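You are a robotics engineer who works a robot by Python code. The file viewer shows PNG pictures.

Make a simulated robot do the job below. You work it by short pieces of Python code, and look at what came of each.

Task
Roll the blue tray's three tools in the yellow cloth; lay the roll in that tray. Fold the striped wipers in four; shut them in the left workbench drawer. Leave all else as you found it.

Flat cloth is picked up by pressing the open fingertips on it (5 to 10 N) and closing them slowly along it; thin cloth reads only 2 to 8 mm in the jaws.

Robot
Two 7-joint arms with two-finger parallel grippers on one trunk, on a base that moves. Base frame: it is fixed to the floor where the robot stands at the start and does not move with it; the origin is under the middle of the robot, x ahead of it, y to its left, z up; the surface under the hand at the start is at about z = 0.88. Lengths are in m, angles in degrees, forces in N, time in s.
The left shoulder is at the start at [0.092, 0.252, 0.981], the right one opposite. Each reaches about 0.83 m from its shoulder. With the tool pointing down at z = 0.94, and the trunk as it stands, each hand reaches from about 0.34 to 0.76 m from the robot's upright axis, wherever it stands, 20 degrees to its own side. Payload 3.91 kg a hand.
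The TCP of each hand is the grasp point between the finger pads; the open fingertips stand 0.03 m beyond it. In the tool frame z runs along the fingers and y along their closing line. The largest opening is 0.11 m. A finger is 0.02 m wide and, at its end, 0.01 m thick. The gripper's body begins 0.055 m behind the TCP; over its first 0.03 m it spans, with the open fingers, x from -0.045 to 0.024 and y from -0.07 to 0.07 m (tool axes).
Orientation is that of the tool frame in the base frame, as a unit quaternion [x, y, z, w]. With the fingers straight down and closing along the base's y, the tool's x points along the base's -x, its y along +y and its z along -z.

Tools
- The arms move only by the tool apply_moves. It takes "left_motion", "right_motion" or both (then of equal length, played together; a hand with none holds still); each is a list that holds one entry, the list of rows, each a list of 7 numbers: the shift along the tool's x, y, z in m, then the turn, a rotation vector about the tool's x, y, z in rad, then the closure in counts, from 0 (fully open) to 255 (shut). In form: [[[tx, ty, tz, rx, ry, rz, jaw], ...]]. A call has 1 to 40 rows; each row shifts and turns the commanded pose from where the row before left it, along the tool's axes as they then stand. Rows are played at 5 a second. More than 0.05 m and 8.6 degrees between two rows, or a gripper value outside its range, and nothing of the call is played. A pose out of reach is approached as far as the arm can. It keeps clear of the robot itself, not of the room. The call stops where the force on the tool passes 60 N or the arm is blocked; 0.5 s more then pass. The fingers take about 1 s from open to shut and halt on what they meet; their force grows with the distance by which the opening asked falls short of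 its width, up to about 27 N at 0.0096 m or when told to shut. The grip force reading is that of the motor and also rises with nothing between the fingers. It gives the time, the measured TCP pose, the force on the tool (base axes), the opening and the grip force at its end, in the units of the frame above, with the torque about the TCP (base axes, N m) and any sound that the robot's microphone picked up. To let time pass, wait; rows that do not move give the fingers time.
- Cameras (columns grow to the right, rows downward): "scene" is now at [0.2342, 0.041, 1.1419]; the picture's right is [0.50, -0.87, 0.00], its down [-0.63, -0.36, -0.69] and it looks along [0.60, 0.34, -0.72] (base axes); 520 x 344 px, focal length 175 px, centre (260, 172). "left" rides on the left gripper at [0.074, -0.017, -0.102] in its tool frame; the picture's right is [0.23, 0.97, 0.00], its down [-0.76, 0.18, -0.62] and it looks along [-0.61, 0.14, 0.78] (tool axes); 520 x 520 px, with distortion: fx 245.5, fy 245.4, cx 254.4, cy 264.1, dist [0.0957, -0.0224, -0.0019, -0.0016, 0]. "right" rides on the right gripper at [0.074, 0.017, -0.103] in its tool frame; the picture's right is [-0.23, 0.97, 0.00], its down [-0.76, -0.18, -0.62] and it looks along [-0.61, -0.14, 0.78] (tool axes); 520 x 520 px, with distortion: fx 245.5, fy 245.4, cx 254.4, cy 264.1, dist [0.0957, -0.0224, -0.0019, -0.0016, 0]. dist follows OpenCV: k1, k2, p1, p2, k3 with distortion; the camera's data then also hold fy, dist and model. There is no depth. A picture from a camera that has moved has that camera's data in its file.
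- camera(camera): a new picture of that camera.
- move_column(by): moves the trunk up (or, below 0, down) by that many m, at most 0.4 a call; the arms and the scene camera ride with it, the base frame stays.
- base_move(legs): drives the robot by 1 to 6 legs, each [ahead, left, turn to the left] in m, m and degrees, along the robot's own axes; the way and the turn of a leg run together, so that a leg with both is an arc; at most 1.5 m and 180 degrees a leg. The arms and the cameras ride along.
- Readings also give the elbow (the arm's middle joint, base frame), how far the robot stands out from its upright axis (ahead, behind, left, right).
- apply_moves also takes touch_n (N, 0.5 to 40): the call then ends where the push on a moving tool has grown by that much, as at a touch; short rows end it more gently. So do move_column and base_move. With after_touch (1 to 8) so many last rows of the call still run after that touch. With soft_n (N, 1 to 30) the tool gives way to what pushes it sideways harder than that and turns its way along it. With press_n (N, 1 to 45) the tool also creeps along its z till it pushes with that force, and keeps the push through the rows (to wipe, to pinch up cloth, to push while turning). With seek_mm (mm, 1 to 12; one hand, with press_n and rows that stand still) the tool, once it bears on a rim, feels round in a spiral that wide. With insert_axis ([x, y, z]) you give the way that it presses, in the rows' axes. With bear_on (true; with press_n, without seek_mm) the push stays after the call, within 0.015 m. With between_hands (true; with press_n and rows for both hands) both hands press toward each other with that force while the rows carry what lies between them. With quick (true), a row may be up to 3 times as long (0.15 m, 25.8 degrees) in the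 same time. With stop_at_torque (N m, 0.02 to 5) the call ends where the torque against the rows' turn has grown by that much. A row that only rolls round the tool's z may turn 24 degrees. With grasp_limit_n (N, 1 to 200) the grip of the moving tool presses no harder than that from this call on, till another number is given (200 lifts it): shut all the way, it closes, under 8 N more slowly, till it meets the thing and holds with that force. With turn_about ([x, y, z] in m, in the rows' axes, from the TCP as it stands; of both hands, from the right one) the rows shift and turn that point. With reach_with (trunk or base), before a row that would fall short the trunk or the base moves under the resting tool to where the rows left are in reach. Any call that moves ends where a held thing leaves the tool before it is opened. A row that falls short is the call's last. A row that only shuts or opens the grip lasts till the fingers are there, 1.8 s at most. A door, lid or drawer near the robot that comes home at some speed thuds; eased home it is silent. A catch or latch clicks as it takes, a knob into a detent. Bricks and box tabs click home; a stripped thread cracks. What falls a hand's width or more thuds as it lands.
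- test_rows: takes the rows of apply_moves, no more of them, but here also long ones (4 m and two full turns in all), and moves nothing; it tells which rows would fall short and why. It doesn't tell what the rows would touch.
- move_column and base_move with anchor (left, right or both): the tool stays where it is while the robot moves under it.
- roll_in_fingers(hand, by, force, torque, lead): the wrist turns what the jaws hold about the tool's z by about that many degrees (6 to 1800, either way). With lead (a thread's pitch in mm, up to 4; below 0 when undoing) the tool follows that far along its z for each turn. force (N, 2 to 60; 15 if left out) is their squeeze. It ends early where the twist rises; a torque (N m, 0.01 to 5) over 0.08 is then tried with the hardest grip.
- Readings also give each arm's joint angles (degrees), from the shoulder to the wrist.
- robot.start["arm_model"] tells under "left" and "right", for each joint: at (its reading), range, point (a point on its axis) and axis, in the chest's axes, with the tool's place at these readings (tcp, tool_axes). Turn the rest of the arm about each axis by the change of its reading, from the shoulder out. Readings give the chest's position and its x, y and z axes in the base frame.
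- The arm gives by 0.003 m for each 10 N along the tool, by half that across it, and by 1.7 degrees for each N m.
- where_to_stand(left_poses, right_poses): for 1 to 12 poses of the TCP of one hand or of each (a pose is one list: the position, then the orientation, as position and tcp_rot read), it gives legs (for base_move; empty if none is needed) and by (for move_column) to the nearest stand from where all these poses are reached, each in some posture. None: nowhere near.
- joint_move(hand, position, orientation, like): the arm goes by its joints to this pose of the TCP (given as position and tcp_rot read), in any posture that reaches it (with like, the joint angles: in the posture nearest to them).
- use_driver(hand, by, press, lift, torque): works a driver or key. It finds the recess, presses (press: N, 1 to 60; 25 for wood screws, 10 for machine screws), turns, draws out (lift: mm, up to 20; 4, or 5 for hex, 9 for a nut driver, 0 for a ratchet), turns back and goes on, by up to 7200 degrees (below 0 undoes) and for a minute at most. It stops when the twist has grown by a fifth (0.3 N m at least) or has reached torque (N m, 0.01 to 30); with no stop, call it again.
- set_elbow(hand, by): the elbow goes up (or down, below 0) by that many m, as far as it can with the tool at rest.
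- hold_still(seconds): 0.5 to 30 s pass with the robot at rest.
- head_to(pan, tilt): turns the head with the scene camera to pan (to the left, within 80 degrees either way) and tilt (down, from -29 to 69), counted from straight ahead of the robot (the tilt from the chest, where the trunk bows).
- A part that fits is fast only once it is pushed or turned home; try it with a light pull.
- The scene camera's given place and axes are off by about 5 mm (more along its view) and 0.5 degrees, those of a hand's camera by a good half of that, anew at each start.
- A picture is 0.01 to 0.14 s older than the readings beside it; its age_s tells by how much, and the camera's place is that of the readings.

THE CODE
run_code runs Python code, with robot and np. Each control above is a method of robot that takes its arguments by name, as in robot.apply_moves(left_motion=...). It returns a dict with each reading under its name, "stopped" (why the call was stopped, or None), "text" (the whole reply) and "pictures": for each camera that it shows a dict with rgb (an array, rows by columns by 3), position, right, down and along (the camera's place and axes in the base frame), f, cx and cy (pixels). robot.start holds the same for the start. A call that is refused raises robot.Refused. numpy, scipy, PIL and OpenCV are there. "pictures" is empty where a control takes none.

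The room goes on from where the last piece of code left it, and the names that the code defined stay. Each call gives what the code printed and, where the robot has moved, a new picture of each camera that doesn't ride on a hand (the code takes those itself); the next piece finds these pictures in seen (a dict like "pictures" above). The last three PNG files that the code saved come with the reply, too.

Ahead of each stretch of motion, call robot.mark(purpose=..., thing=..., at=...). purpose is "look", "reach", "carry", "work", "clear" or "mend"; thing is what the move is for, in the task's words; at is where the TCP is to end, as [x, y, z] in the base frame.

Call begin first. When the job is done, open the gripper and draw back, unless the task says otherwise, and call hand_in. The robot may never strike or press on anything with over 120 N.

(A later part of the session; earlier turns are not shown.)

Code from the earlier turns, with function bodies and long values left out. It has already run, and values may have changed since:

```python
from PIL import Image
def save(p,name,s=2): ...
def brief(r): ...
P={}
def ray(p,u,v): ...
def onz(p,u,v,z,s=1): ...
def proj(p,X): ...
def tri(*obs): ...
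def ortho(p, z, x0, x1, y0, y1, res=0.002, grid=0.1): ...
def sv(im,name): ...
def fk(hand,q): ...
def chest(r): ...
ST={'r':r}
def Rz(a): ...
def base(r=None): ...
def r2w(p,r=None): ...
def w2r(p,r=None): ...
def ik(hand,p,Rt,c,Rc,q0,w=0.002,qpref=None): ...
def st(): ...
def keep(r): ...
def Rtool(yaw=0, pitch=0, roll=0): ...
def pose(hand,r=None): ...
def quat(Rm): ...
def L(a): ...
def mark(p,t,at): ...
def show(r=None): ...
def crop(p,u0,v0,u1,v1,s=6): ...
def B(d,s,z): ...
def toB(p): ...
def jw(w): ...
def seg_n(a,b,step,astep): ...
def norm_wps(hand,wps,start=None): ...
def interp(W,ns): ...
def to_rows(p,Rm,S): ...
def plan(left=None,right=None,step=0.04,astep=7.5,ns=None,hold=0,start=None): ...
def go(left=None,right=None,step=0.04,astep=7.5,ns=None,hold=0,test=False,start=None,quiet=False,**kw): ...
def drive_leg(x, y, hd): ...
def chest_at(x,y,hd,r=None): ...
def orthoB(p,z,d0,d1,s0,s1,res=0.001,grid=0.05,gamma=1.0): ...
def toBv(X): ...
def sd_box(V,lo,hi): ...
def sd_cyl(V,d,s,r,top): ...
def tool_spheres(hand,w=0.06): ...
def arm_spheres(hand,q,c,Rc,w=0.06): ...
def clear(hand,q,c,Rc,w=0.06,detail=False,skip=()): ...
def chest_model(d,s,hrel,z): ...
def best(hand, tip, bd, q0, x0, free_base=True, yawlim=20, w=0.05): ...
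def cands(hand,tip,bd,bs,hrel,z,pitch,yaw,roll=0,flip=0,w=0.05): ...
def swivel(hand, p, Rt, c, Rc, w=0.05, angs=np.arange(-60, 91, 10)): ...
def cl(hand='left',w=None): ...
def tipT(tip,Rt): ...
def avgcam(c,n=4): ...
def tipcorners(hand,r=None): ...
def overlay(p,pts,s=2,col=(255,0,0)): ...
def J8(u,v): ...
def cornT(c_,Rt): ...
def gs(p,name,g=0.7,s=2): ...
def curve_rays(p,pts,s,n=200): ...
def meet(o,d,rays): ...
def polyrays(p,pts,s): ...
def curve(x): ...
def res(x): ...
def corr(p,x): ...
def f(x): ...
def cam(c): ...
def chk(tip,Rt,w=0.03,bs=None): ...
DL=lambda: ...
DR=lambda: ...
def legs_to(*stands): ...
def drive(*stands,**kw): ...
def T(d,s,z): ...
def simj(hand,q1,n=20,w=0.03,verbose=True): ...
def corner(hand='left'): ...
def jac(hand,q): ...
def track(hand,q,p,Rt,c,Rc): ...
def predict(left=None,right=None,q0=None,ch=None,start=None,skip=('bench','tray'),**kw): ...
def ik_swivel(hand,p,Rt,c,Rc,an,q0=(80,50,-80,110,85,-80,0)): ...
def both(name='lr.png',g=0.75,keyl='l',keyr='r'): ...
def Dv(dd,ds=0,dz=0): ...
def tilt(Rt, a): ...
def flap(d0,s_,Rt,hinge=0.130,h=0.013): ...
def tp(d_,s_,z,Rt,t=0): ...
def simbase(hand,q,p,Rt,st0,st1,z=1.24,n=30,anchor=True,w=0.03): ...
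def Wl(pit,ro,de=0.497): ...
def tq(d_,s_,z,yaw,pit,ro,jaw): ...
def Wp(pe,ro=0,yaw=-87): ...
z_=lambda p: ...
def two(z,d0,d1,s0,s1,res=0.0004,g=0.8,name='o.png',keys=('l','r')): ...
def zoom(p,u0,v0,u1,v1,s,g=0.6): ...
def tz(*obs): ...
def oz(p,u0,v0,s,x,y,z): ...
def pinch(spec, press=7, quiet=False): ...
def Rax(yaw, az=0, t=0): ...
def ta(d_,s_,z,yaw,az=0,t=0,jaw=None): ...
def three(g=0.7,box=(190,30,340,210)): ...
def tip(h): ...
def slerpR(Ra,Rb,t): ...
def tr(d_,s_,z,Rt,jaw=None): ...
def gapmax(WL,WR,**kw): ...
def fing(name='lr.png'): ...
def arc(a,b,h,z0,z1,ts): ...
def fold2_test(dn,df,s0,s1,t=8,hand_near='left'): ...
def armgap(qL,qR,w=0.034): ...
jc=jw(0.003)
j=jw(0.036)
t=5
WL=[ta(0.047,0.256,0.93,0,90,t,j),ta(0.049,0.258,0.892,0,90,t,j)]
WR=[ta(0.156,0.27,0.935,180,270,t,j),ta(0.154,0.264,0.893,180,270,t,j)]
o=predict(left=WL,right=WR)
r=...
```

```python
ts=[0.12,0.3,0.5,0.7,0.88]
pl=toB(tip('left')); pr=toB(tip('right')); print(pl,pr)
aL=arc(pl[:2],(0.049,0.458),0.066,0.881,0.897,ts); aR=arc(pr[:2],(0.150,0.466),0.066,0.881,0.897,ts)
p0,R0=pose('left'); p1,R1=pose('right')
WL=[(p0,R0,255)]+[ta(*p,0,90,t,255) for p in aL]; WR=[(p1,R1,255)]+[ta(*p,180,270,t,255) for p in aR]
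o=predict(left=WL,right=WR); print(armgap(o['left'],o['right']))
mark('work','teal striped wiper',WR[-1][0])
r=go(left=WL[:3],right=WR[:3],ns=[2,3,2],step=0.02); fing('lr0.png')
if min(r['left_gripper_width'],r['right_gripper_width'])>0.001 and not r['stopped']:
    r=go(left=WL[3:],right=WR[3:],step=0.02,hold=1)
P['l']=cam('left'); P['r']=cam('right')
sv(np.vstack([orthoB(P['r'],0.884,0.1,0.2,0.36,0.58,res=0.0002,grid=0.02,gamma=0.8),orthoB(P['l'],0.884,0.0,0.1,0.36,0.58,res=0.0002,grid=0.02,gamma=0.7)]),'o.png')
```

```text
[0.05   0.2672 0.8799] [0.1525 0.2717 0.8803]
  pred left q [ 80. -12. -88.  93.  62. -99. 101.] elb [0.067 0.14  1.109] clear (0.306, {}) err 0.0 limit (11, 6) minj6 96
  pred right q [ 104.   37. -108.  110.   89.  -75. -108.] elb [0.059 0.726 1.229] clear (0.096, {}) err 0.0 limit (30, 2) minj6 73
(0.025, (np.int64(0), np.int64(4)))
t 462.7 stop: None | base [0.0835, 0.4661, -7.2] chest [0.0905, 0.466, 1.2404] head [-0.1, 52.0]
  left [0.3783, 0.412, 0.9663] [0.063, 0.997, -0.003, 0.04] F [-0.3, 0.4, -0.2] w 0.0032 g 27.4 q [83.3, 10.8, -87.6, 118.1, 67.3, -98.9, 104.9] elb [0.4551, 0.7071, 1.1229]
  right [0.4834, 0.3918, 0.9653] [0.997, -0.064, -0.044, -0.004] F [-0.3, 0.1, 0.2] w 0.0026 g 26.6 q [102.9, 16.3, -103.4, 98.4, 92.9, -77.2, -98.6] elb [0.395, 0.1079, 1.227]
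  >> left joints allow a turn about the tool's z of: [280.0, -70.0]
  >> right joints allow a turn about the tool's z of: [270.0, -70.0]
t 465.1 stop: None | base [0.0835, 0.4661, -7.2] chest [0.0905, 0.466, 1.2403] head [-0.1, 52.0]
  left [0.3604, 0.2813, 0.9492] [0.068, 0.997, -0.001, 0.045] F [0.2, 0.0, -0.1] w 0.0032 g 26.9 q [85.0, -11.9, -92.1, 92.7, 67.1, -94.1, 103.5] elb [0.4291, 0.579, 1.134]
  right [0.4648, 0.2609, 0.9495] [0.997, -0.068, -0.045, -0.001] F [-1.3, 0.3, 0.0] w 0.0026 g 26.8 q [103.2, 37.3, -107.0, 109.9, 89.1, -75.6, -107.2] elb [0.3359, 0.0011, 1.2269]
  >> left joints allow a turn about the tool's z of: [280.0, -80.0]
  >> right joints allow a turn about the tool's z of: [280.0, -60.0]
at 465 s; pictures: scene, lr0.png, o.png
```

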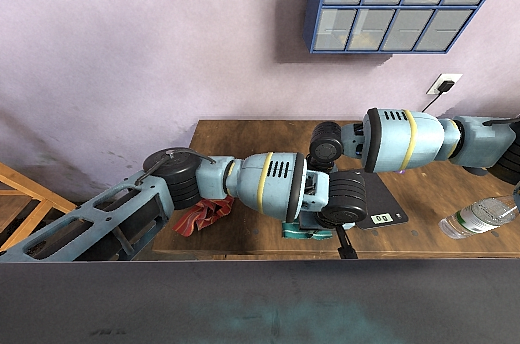

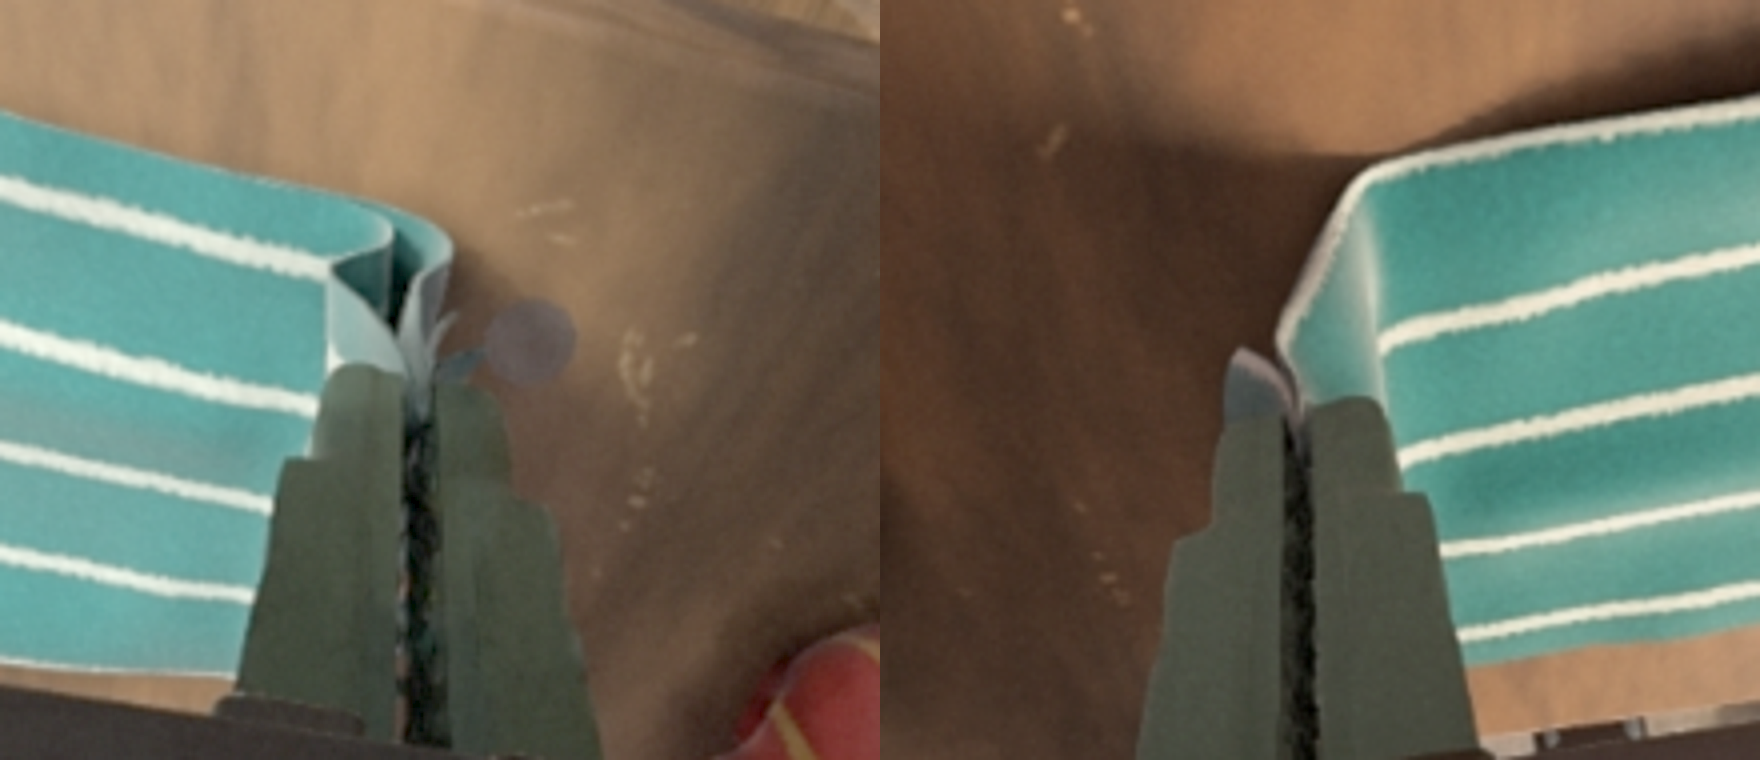

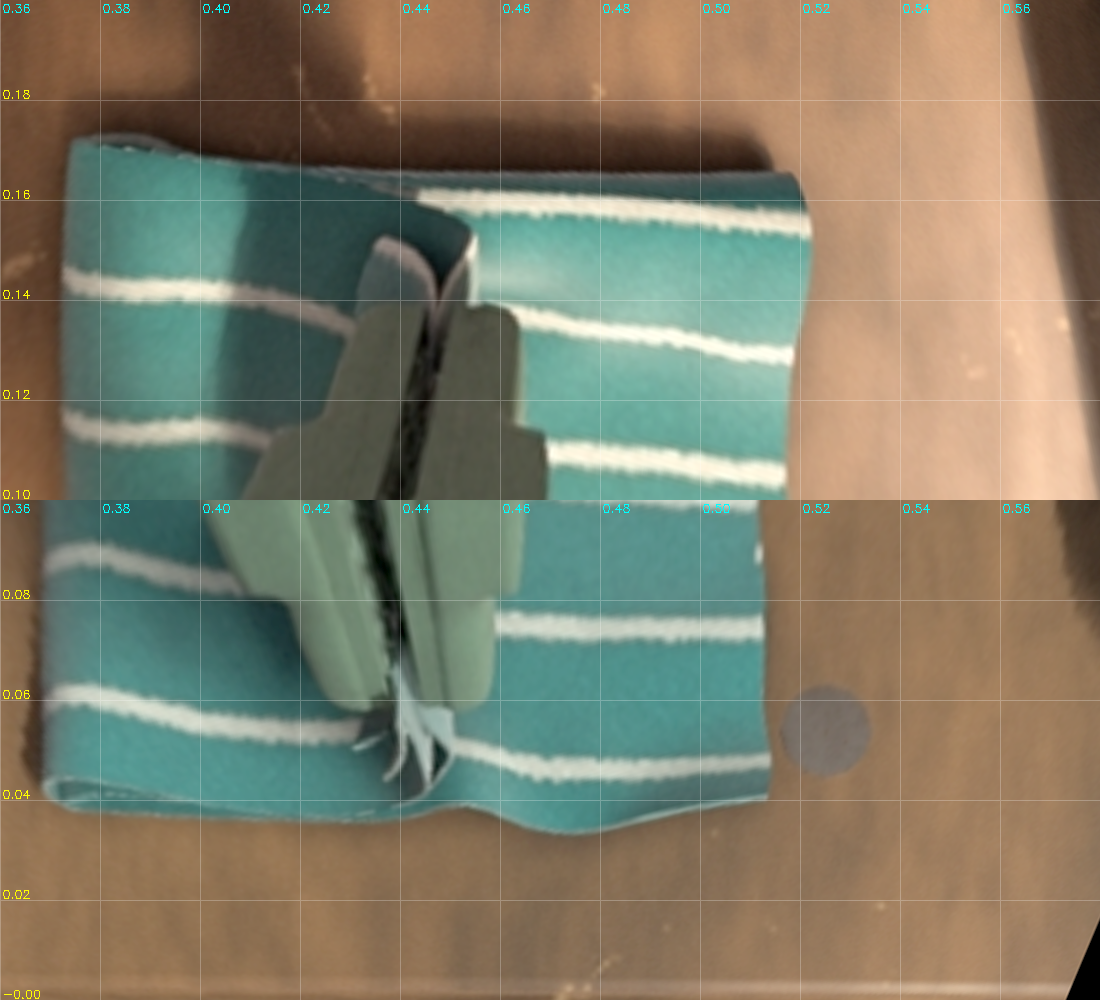

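```python
jo=jw(0.018)
WL=[ta(0.051,0.465,0.895,0,90,t,255),ta(0.051,0.470,0.895,0,90,t,jo),ta(0.050,0.528,0.894,0,90,t,jo),ta(0.048,0.52,0.95,0,90,t,jw(0.03))]
WR=[ta(0.151,0.470,0.897,180,270,t,255),ta(0.151,0.475,0.897,180,270,t,jo),ta(0.152,0.534,0.897,180,270,t,jo),ta(0.156,0.528,0.955,180,270,t,jw(0.03))]
o=predict(left=WL,right=WR); print(armgap(o['left'],o['right'])); r=go(left=WL,right=WR,test=True)
```

```text
pred left q [ 92. -21. -93.  81.  75. -90. 102.] elb [0.068 0.191 1.177] clear (0.263, {}) err 0.0277 limit (2, 2) minj6 90
  pred right q [ 108.   49. -107.  113.   92.  -79. -117.] elb [0.015 0.782 1.247] clear (0.064, {}) err 0.0 limit (31, 4) minj6 73
(0.031, (np.int64(13), np.int64(19)))
6 rows: left hand would fall short: row 3, 4 (row 3: the arm would meet the robot's body; short by 0.018 m and 0.0 degrees; no clear posture reaches the last pose from here; it does with the base 0.0 m ahead and -0.1 to the left; it does with the tool turned by [-15.0, 2.0, -1.0] degrees about the base axes; with reach_with the robot looks for a place from which the rows are in reach)
at 465 s; pictures: scene
```

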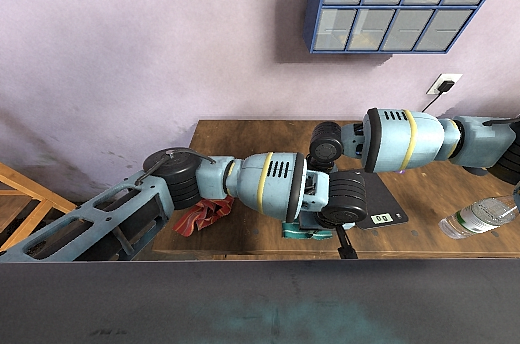

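```python
WL=[ta(0.051,0.465,0.895,0,90,t,255),ta(0.051,0.470,0.895,0,80,t,jo),ta(0.050,0.528,0.898,0,17,17,jo),ta(0.048,0.50,0.955,0,25,13,jw(0.03))]
WR[3]=ta(0.158,0.52,0.96,180,270,t,jw(0.03))
o=predict(left=WL,right=WR); print(armgap(o['left'],o['right'])); r=go(left=WL,right=WR,test=True)
if 'every row' in r['text']:
    mark('work','teal striped wiper',WR[0][0])
    r=go(left=WL[:1],right=WR[:1],ns=[4],quiet=True)
    mark('clear','teal striped wiper',WR[-1][0])
    r=go(left=WL[1:],right=WR[1:],ns=[3,7,3],hold=1)
    P['l']=cam('left'); P['r']=cam('right')
    sv(np.hstack([orthoB(P['l'],0.888,0.0,0.2,0.35,0.56,res=0.00025,grid=0.02,gamma=0.7),orthoB(P['r'],0.888,0.0,0.2,0.35,0.56,res=0.00025,grid=0.02,gamma=0.8)]),'o.png')
```

```text
pred left q [ 85. -14. -87.  92.  64. -87. 104.] elb [0.074 0.152 1.138] clear (0.265, {}) err 0.0 limit (8, 2) minj6 78
  pred right q [ 108.   48. -106.  112.   93.  -79. -117.] elb [0.02  0.777 1.249] clear (0.064, {}) err 0.0 limit (32, 4) minj6 73
(0.037, (np.int64(2), np.int64(0)))
7 rows: every row is in reach
t 469.6 stop: None | base [0.0835, 0.466, -7.2] chest [0.09, 0.4653, 1.2406] head [-0.1, 52.0]
  left [0.3528, 0.2332, 0.9845] [0.063, 0.992, -0.104, 0.039] F [-0.3, 0.6, -0.3] w 0.0304 g 0.0 q [85.5, -13.8, -87.6, 92.2, 65.0, -87.1, 104.1] elb [0.4261, 0.568, 1.1411]
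  right [0.4638, 0.1933, 0.9901] [0.997, -0.064, -0.046, -0.004] F [-0.4, -0.1, 0.3] w 0.0303 g 0.0 q [108.5, 47.9, -106.6, 112.2, 93.3, -79.2, -116.9] elb [0.2919, -0.043, 1.2499]
  >> left joints allow a turn about the tool's z of: [280.0, -70.0]
  >> right joints allow a turn about the tool's z of: [290.0, -50.0]
at 470 s; pictures: scene, o.png
```

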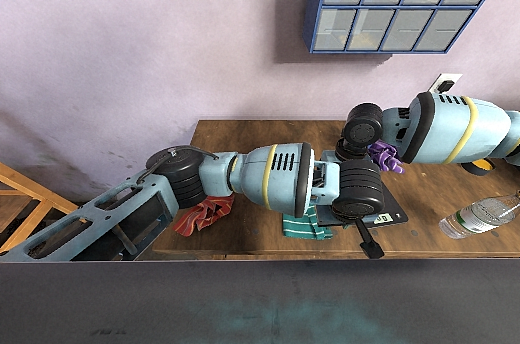

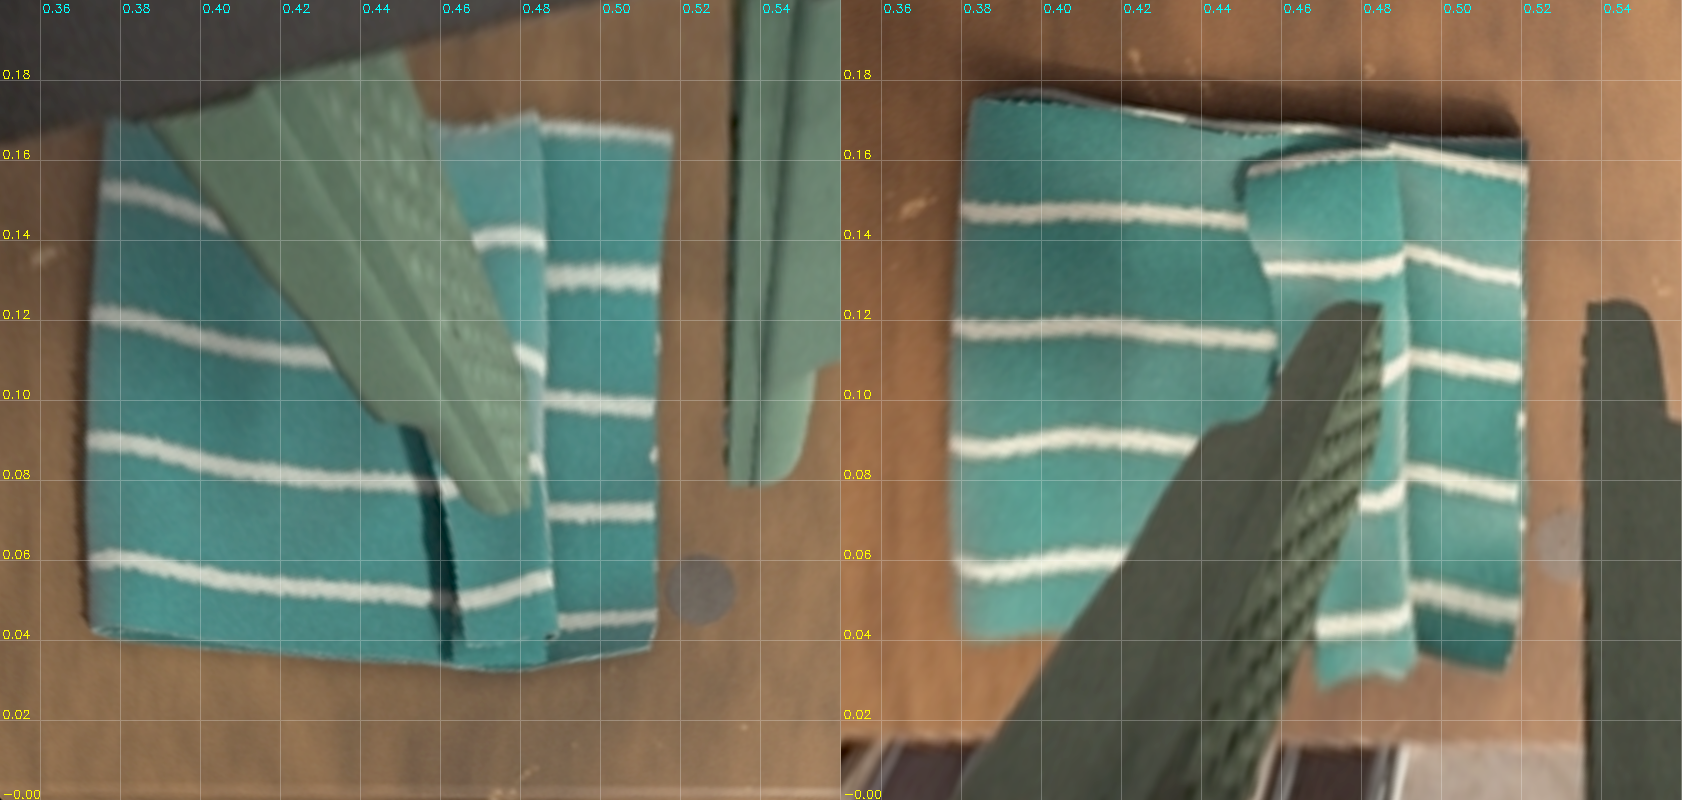

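```python
P['s']=avgcam('scene')
a=np.vstack([np.hstack([P['e']['rgb'],P['c']['rgb']]),np.hstack([P['s']['rgb'],P['g']['rgb']])])
sv(np.array(Image.fromarray(a).resize((1560,1032),Image.BICUBIC)),'old.png')
```

```text
at 470 s; pictures: old.png
```

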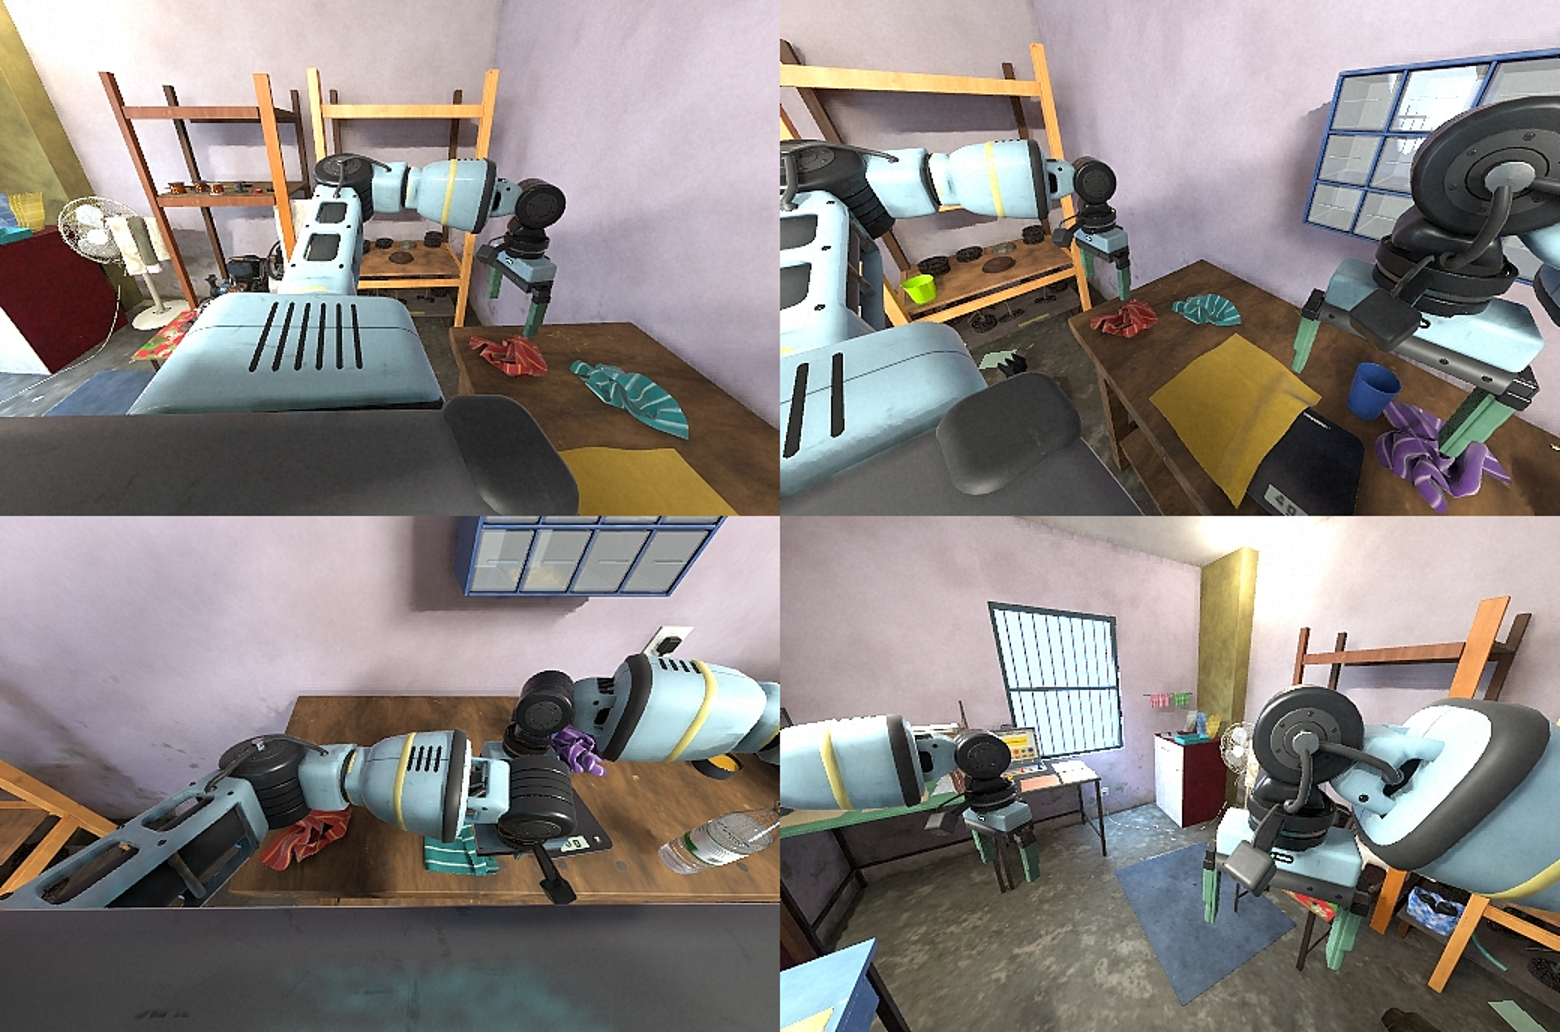

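```python
j=jw(0.034)
mark('reach','red striped wiper',T(0.13,0.05,1.02))
r=drive((-0.25,0.16,0))
WL=[ta(0.09,0.22,1.0,-40,0,0,j),ta(0.135,0.055,1.02,-90,0,0,j)]
WR=[ta(0.16,0.32,1.0,140,0,0,j),ta(0.15,0.20,1.02,90,0,0,j)]
o=predict(left=WL,right=WR); print(armgap(o['left'],o['right'])); r=go(left=WL,right=WR,test=True)
```

```text
t 471.8 stop: None | base [0.1035, 0.6081, -7.3] chest [0.1105, 0.6019, 1.2407] head [-0.1, 52.0]
  left [0.3717, 0.368, 0.9847] [0.066, 0.992, -0.104, 0.039] F [-0.4, 0.3, -0.1] w 0.0304 g 0.2 q [85.5, -13.8, -87.6, 92.1, 65.0, -87.1, 104.1] elb [0.447, 0.7021, 1.1409]
  right [0.4821, 0.3267, 0.9901] [0.997, -0.066, -0.046, -0.004] F [-0.2, -0.2, -0.1] w 0.0303 g 0.2 q [108.4, 47.9, -106.6, 112.1, 93.3, -79.2, -117.0] elb [0.309, 0.091, 1.25]
  base [-0.2506  0.1547  0.    ] 0.2
  pred left q [ 97.  32. -82. 117.  87. -96.  -6.] elb [ 0.072 -0.245  1.208] clear (0.367, {}) err 0.0 limit (13, 2) minj6 88
  pred right q [ 114.   20. -102.  107.   98.  -80.   -5.] elb [0.094 0.499 1.291] clear (0.183, {}) err 0.0 limit (29, 4) minj6 79
(0.038, (np.int64(13), np.int64(13)))
13 rows: every row is in reach
at 472 s; pictures: scene
```

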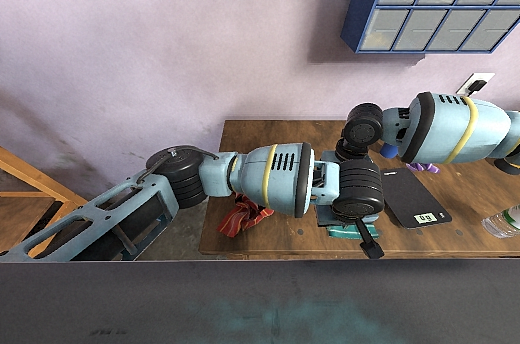

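```python
def pathgap(WL,WR,**kw):
    rows,S=plan(WL,WR,**kw); c,Rc=chest(ST['r']); qL=np.array(ST['r']['left_joint angles'],float); qR=np.array(ST['r']['right_joint angles'],float); g=[]
    n=len(next(iter(S.values())))
    for i in range(n):
        if 'left' in S: qL,_=track('left',qL,S['left'][i][0],S['left'][i][1],c,Rc)
        if 'right' in S: qR,_=track('right',qR,S['right'][i][0],S['right'][i][1],c,Rc)
        g.append(armgap(qL,qR)[0])
    return min(g),int(np.argmin(g))
WL=[ta(0.075,0.21,1.0,-40,0,0,j),ta(0.135,0.05,1.02,-90,0,0,j)]
WR=[ta(0.165,0.33,1.0,140,0,0,j),ta(0.15,0.21,1.02,90,0,0,j)]
print(pathgap(WL,WR))
r=go(left=WL,right=WR)
P['l']=avgcam('left'); P['r']=avgcam('right'); P['s']=avgcam('scene')
two(0.89,0.0,0.28,0.0,0.26,res=0.0003)
sv(orthoB(P['s'],0.888,0.0,0.3,0.0,0.58,res=0.0005,gamma=0.8),'s.png')
```

```text
(0.036, 0)
t 474.9 stop: None | base [0.1035, 0.6082, -7.3] chest [0.1106, 0.601, 1.24] head [-0.1, 52.0]
  left [0.4981, 0.6612, 1.051] [0.752, 0.659, 0.0, 0.003] F [-0.5, 0.3, 0.0] w 0.0333 g 0.1 q [97.1, 33.5, -81.9, 117.7, 87.2, -96.3, -6.5] elb [0.474, 0.9681, 1.2072]
  right [0.4939, 0.5011, 1.0502] [-0.658, 0.753, 0.001, -0.001] F [-0.3, -0.1, 0.4] w 0.0332 g 0.1 q [114.6, 21.7, -101.8, 108.0, 97.8, -79.7, -5.3] elb [0.397, 0.2129, 1.2911]
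  >> left joints allow a turn about the tool's z of: [160.0, -180.0]
  >> right joints allow a turn about the tool's z of: [180.0, -160.0]
at 475 s; pictures: scene, o.png, s.png
```

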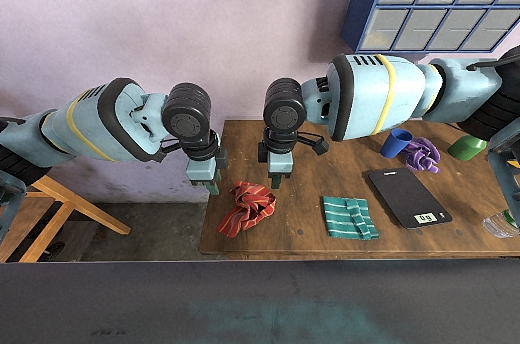

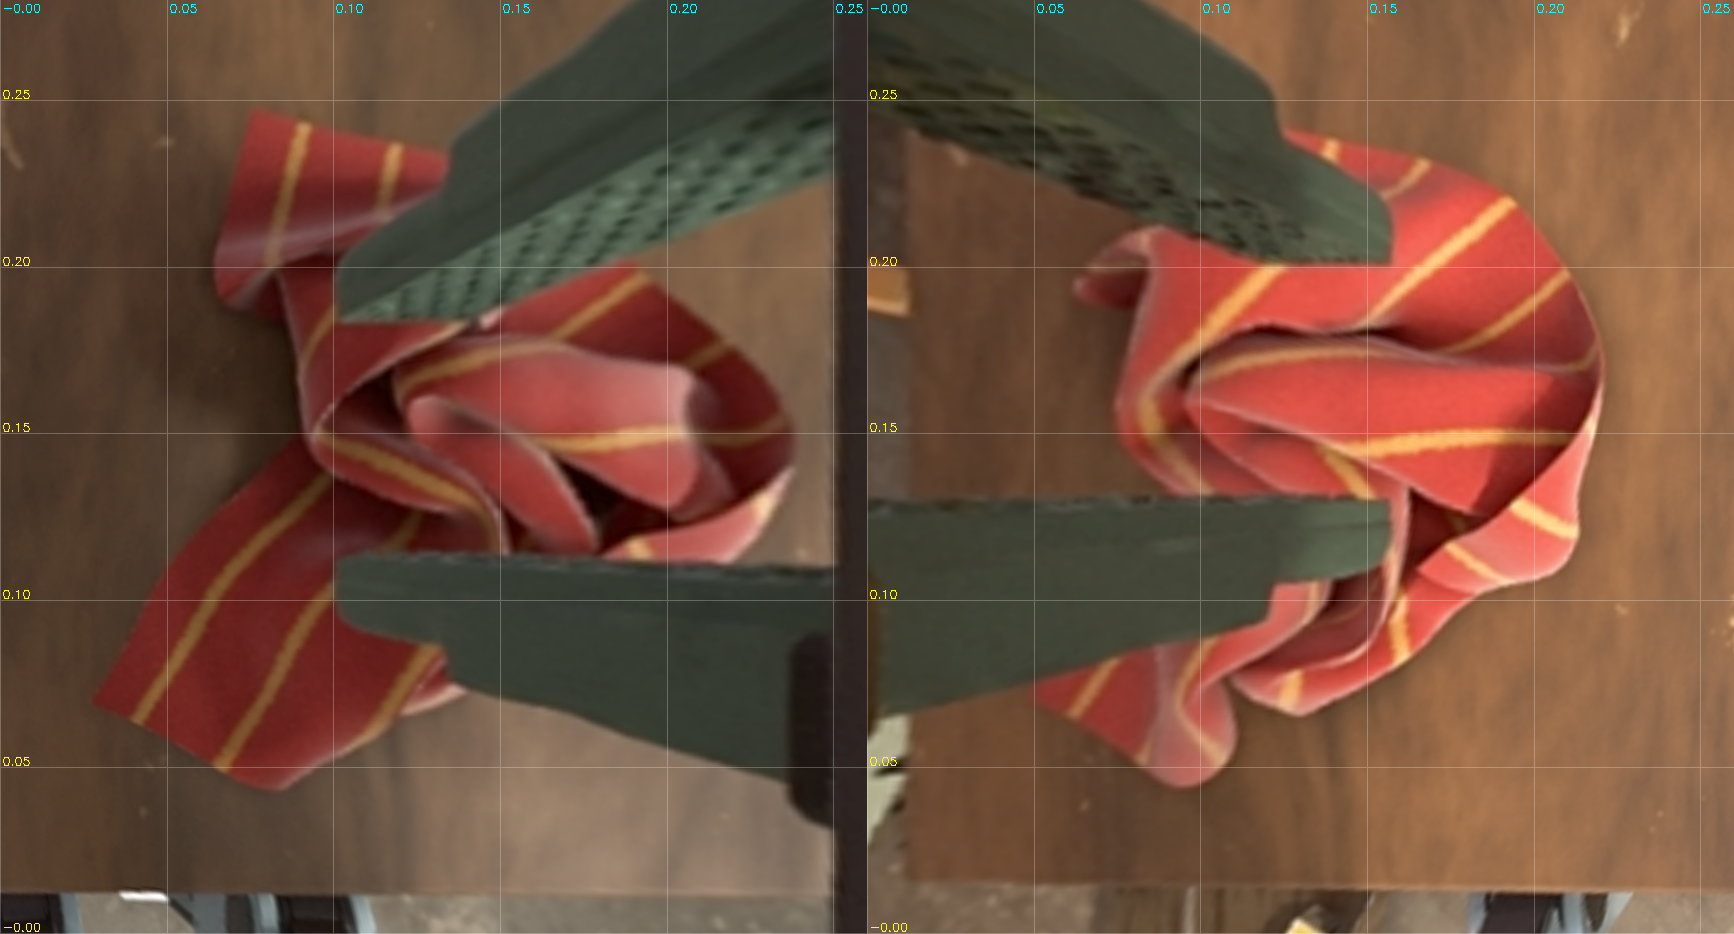

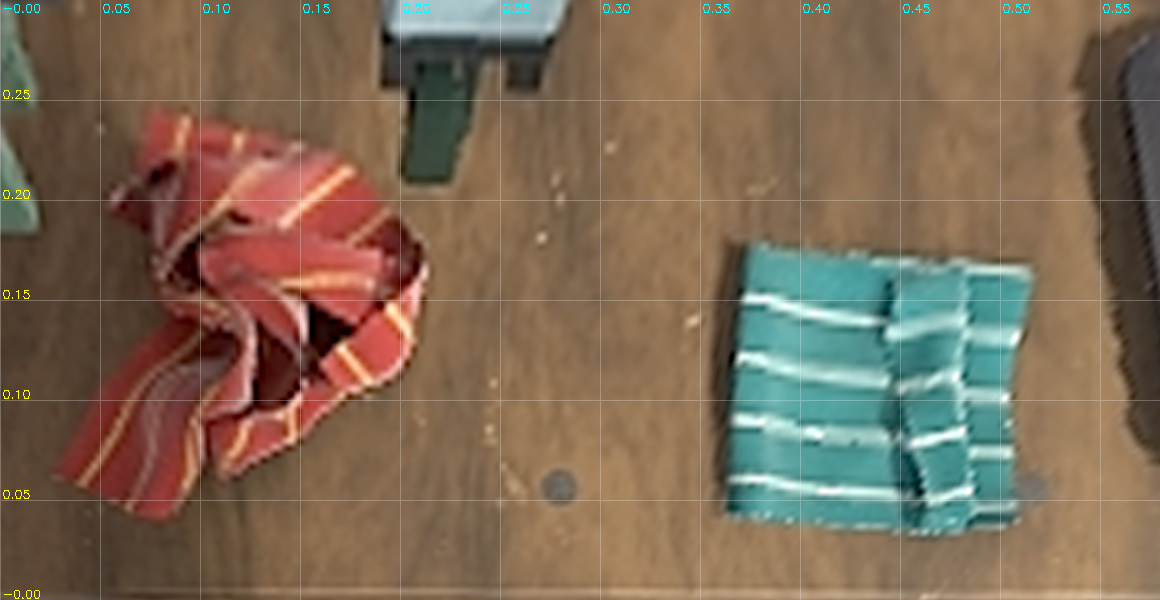

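```python
sv(np.hstack([orthoB(P['l'],0.882,0.02,0.16,0.0,0.14,res=0.0002,grid=0.02,gamma=0.7),orthoB(P['l'],0.882,0.14,0.28,0.03,0.17,res=0.0002,grid=0.02,gamma=0.7)]),'o.png')
sv(zoom(P['l'],130,70,400,290,4,0.6),'l.png')
```

```text
at 475 s; pictures: o.png, l.png
```

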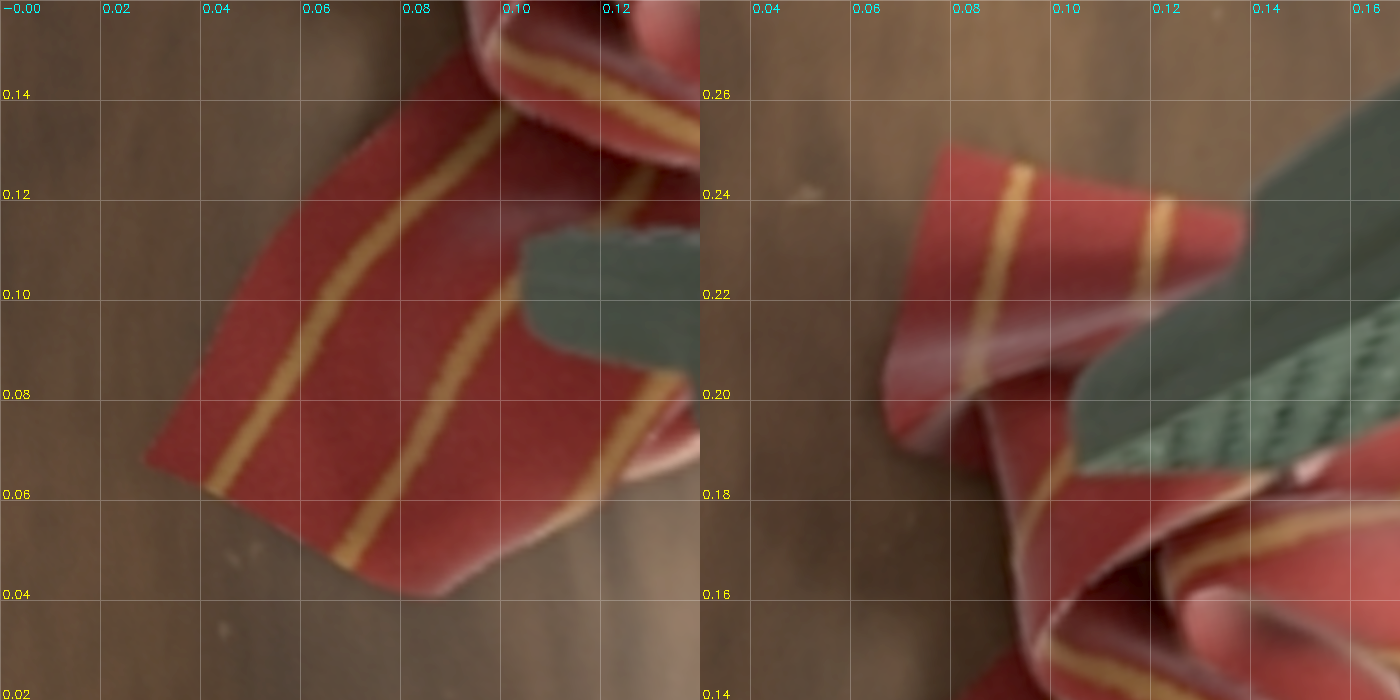

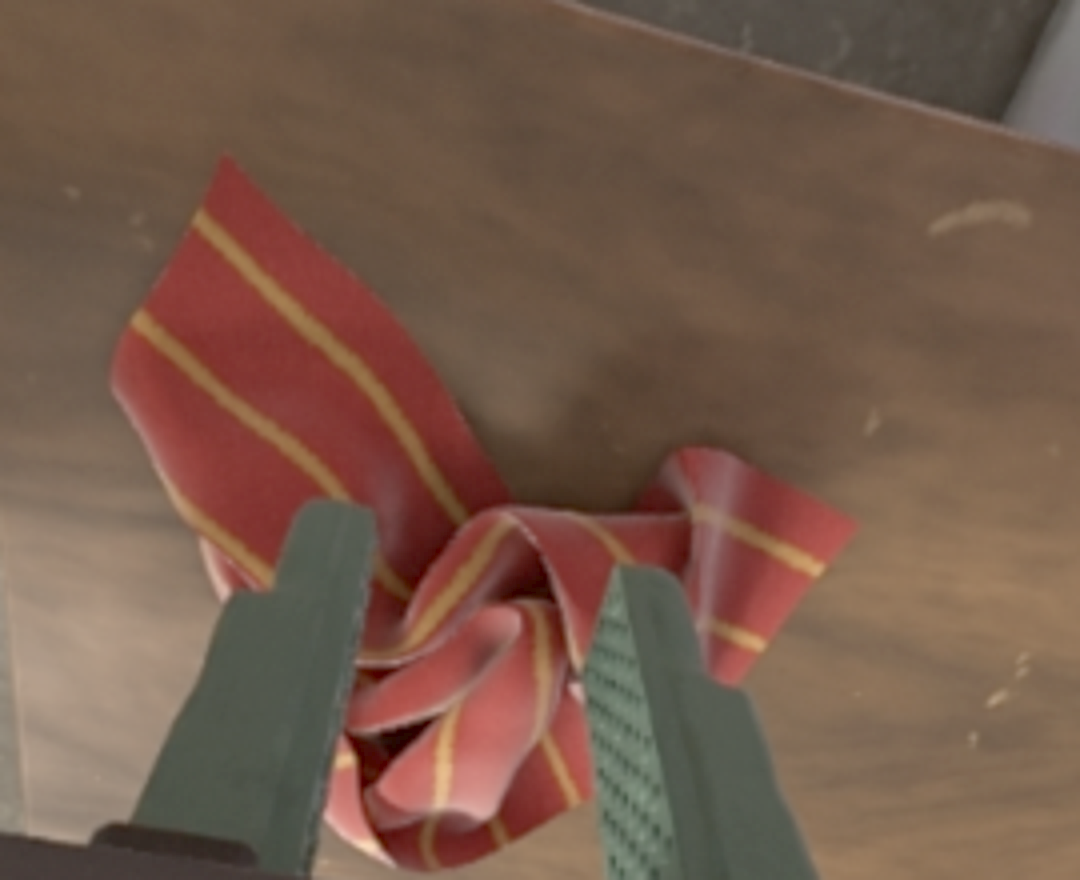

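```python
sv(zoom(P['r'],150,80,400,290,5,0.85),'r.png'); sv(zoom(P['s'],212,172,284,244,14,0.7),'s.png')
u=proj(P['cl'],np.array([B(0.14,0.12,0.9)]))[0].astype(int); print(u)
sv(zoom(P['cl'],max(0,u[0]-70),u[1]-70,u[0]+70,u[1]+70,7,0.7),'l.png')
```

```text
[306 232]
at 475 s; pictures: r.png, s.png, l.png
```

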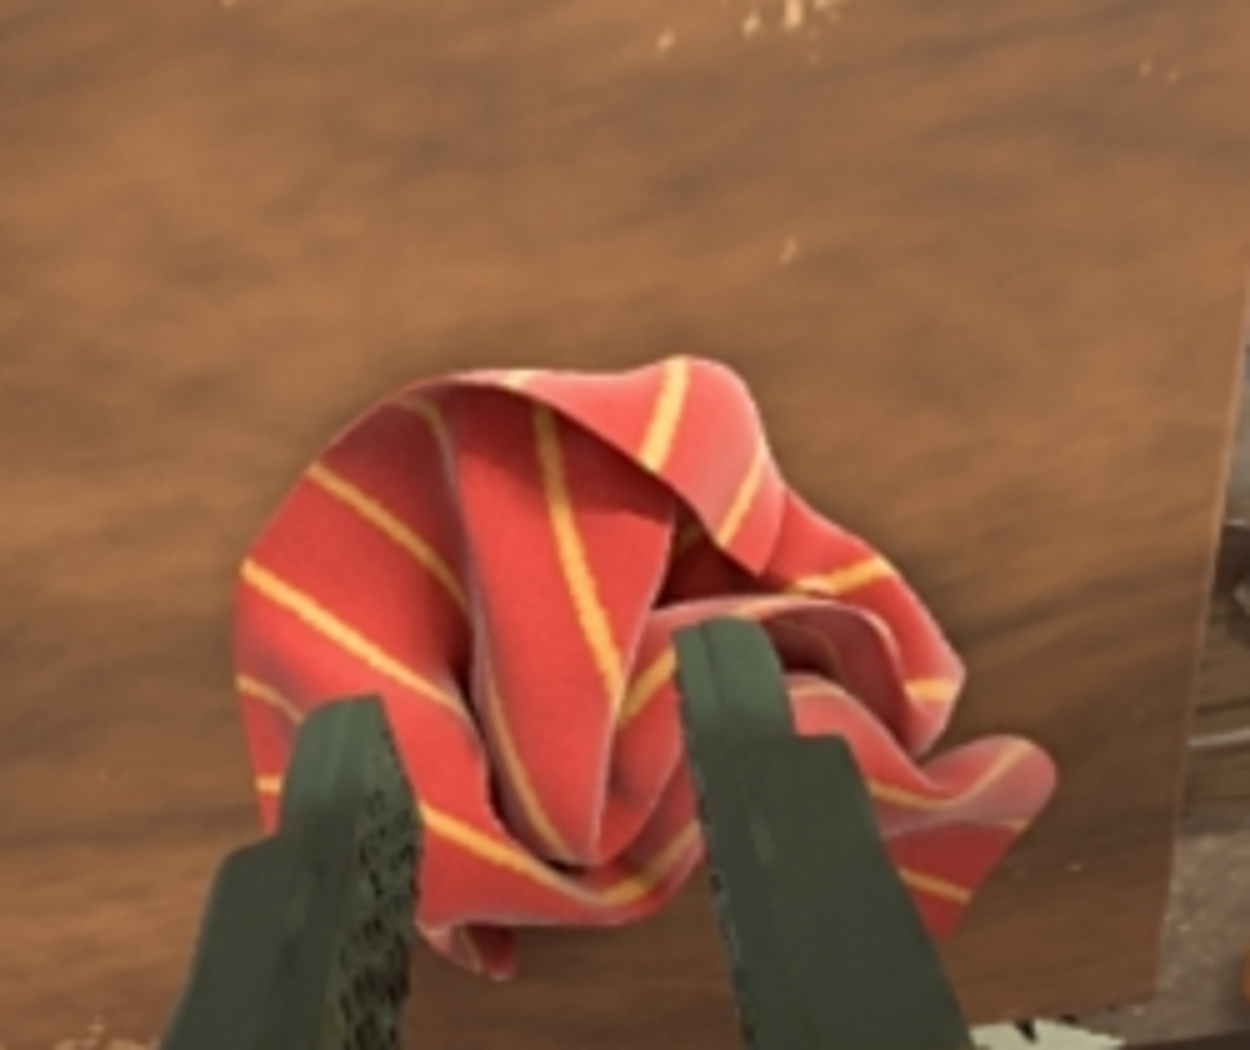

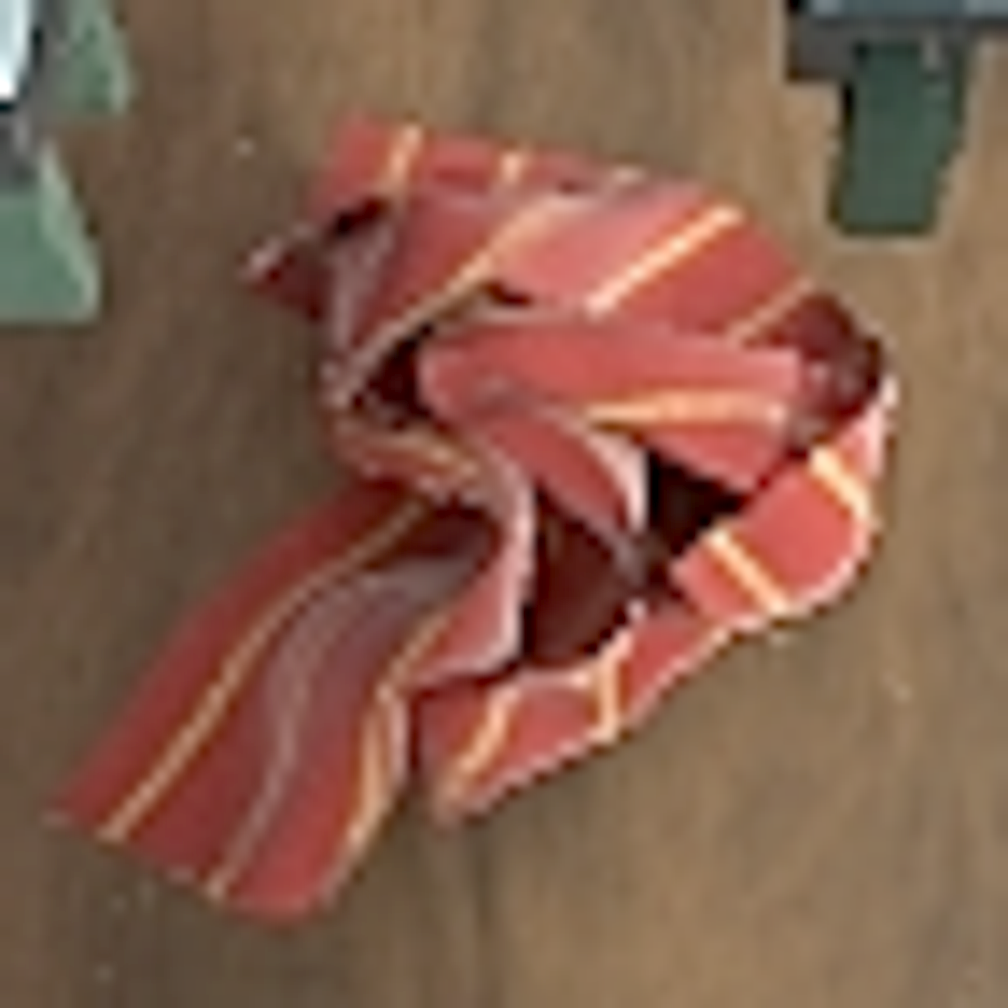

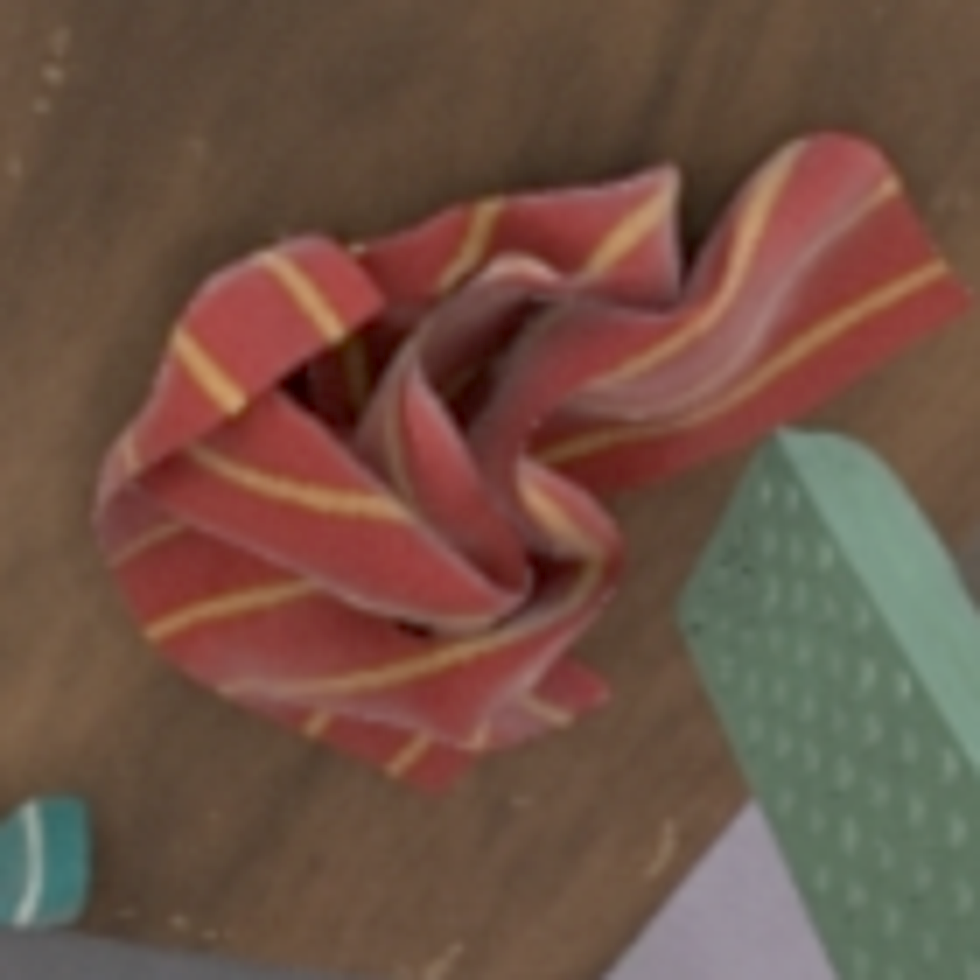

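```python
def cpinch(c,yaw,side,w=0.032,a=0.009,b=0.008):
    # corner c (d,s); tool's -x (heading yaw) runs along the held edge; the cloth lies on that side (+1: right of heading)
    e1=np.array([np.cos(np.radians(yaw)),-np.sin(np.radians(yaw))]); e2=side*np.array([-e1[1],e1[0]])
    return np.array(c)+a*e1+(b+w/2+0.002)*e2, e2
j=jw(0.032)
cA,eA=cpinch((0.068,0.029),-30,1); cB,eB=cpinch((0.249,0.086),168,-1); print(cA,eA,cB,eB)
WL=[ta(*cA,0.97,-42,0,0,j),ta(*cA,0.915,-30,0,0,j)]; WR=[ta(cB[0]-0.005,cB[1]+0.015,0.98,152,0,0,j),ta(*cB,0.925,168,0,0,j)]
predict(left=WL,right=WR); print(pathgap(WL,WR)); r=go(left=WL,right=WR,test=True)
if 'every row' in r['text']:
    mark('reach','red striped wiper',T(*cB,0.88))
    r=go(left=WL,right=WR,hold=1)
    P['l']=cam('left'); P['r']=cam('right')
    sv(np.hstack([orthoB(P['l'],0.882,0.02,0.16,0.0,0.14,res=0.0002,grid=0.02,gamma=0.7),orthoB(P['r'],0.882,0.14,0.28,0.04,0.18,res=0.0002,grid=0.02,gamma=0.7)]),'o.png')
```

```text
[0.0628 0.056 ] [-0.5    0.866] [0.2348 0.1096] [-0.2079  0.9781]
  pred left q [ 84.  34. -90. 128.  71. -92.  63.] elb [ 0.052 -0.253  1.137] clear (0.419, {}) err 0.0 limit (14, 4) minj6 92
  pred right q [ 101.   -0. -103.   71.   92.  -77.  -97.] elb [0.109 0.383 1.214] clear (0.256, {}) err 0.0 limit (23, 2) minj6 77
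(0.038, 2)
12 rows: every row is in reach
t 477.7 stop: None | base [0.1035, 0.6083, -7.3] chest [0.1105, 0.6018, 1.2408] head [-0.1, 52.0]
  left [0.4276, 0.6667, 0.9444] [0.321, 0.947, 0.004, -0.002] F [-0.3, 0.3, -0.2] w 0.0333 g 0.1 q [83.4, 33.8, -89.6, 127.3, 70.6, -92.0, 63.3] elb [0.4568, 0.9721, 1.1368]
  right [0.5902, 0.5915, 0.9553] [0.986, -0.168, 0.003, 0.001] F [-0.3, -0.3, 0.5] w 0.0332 g 0.0 q [100.7, -0.3, -103.0, 71.0, 91.4, -76.9, -96.8] elb [0.43, 0.3371, 1.2138]
  >> left joints allow a turn about the tool's z of: [240.0, -120.0]
  >> right joints allow a turn about the tool's z of: [270.0, -70.0]
at 478 s; pictures: scene, o.png
```

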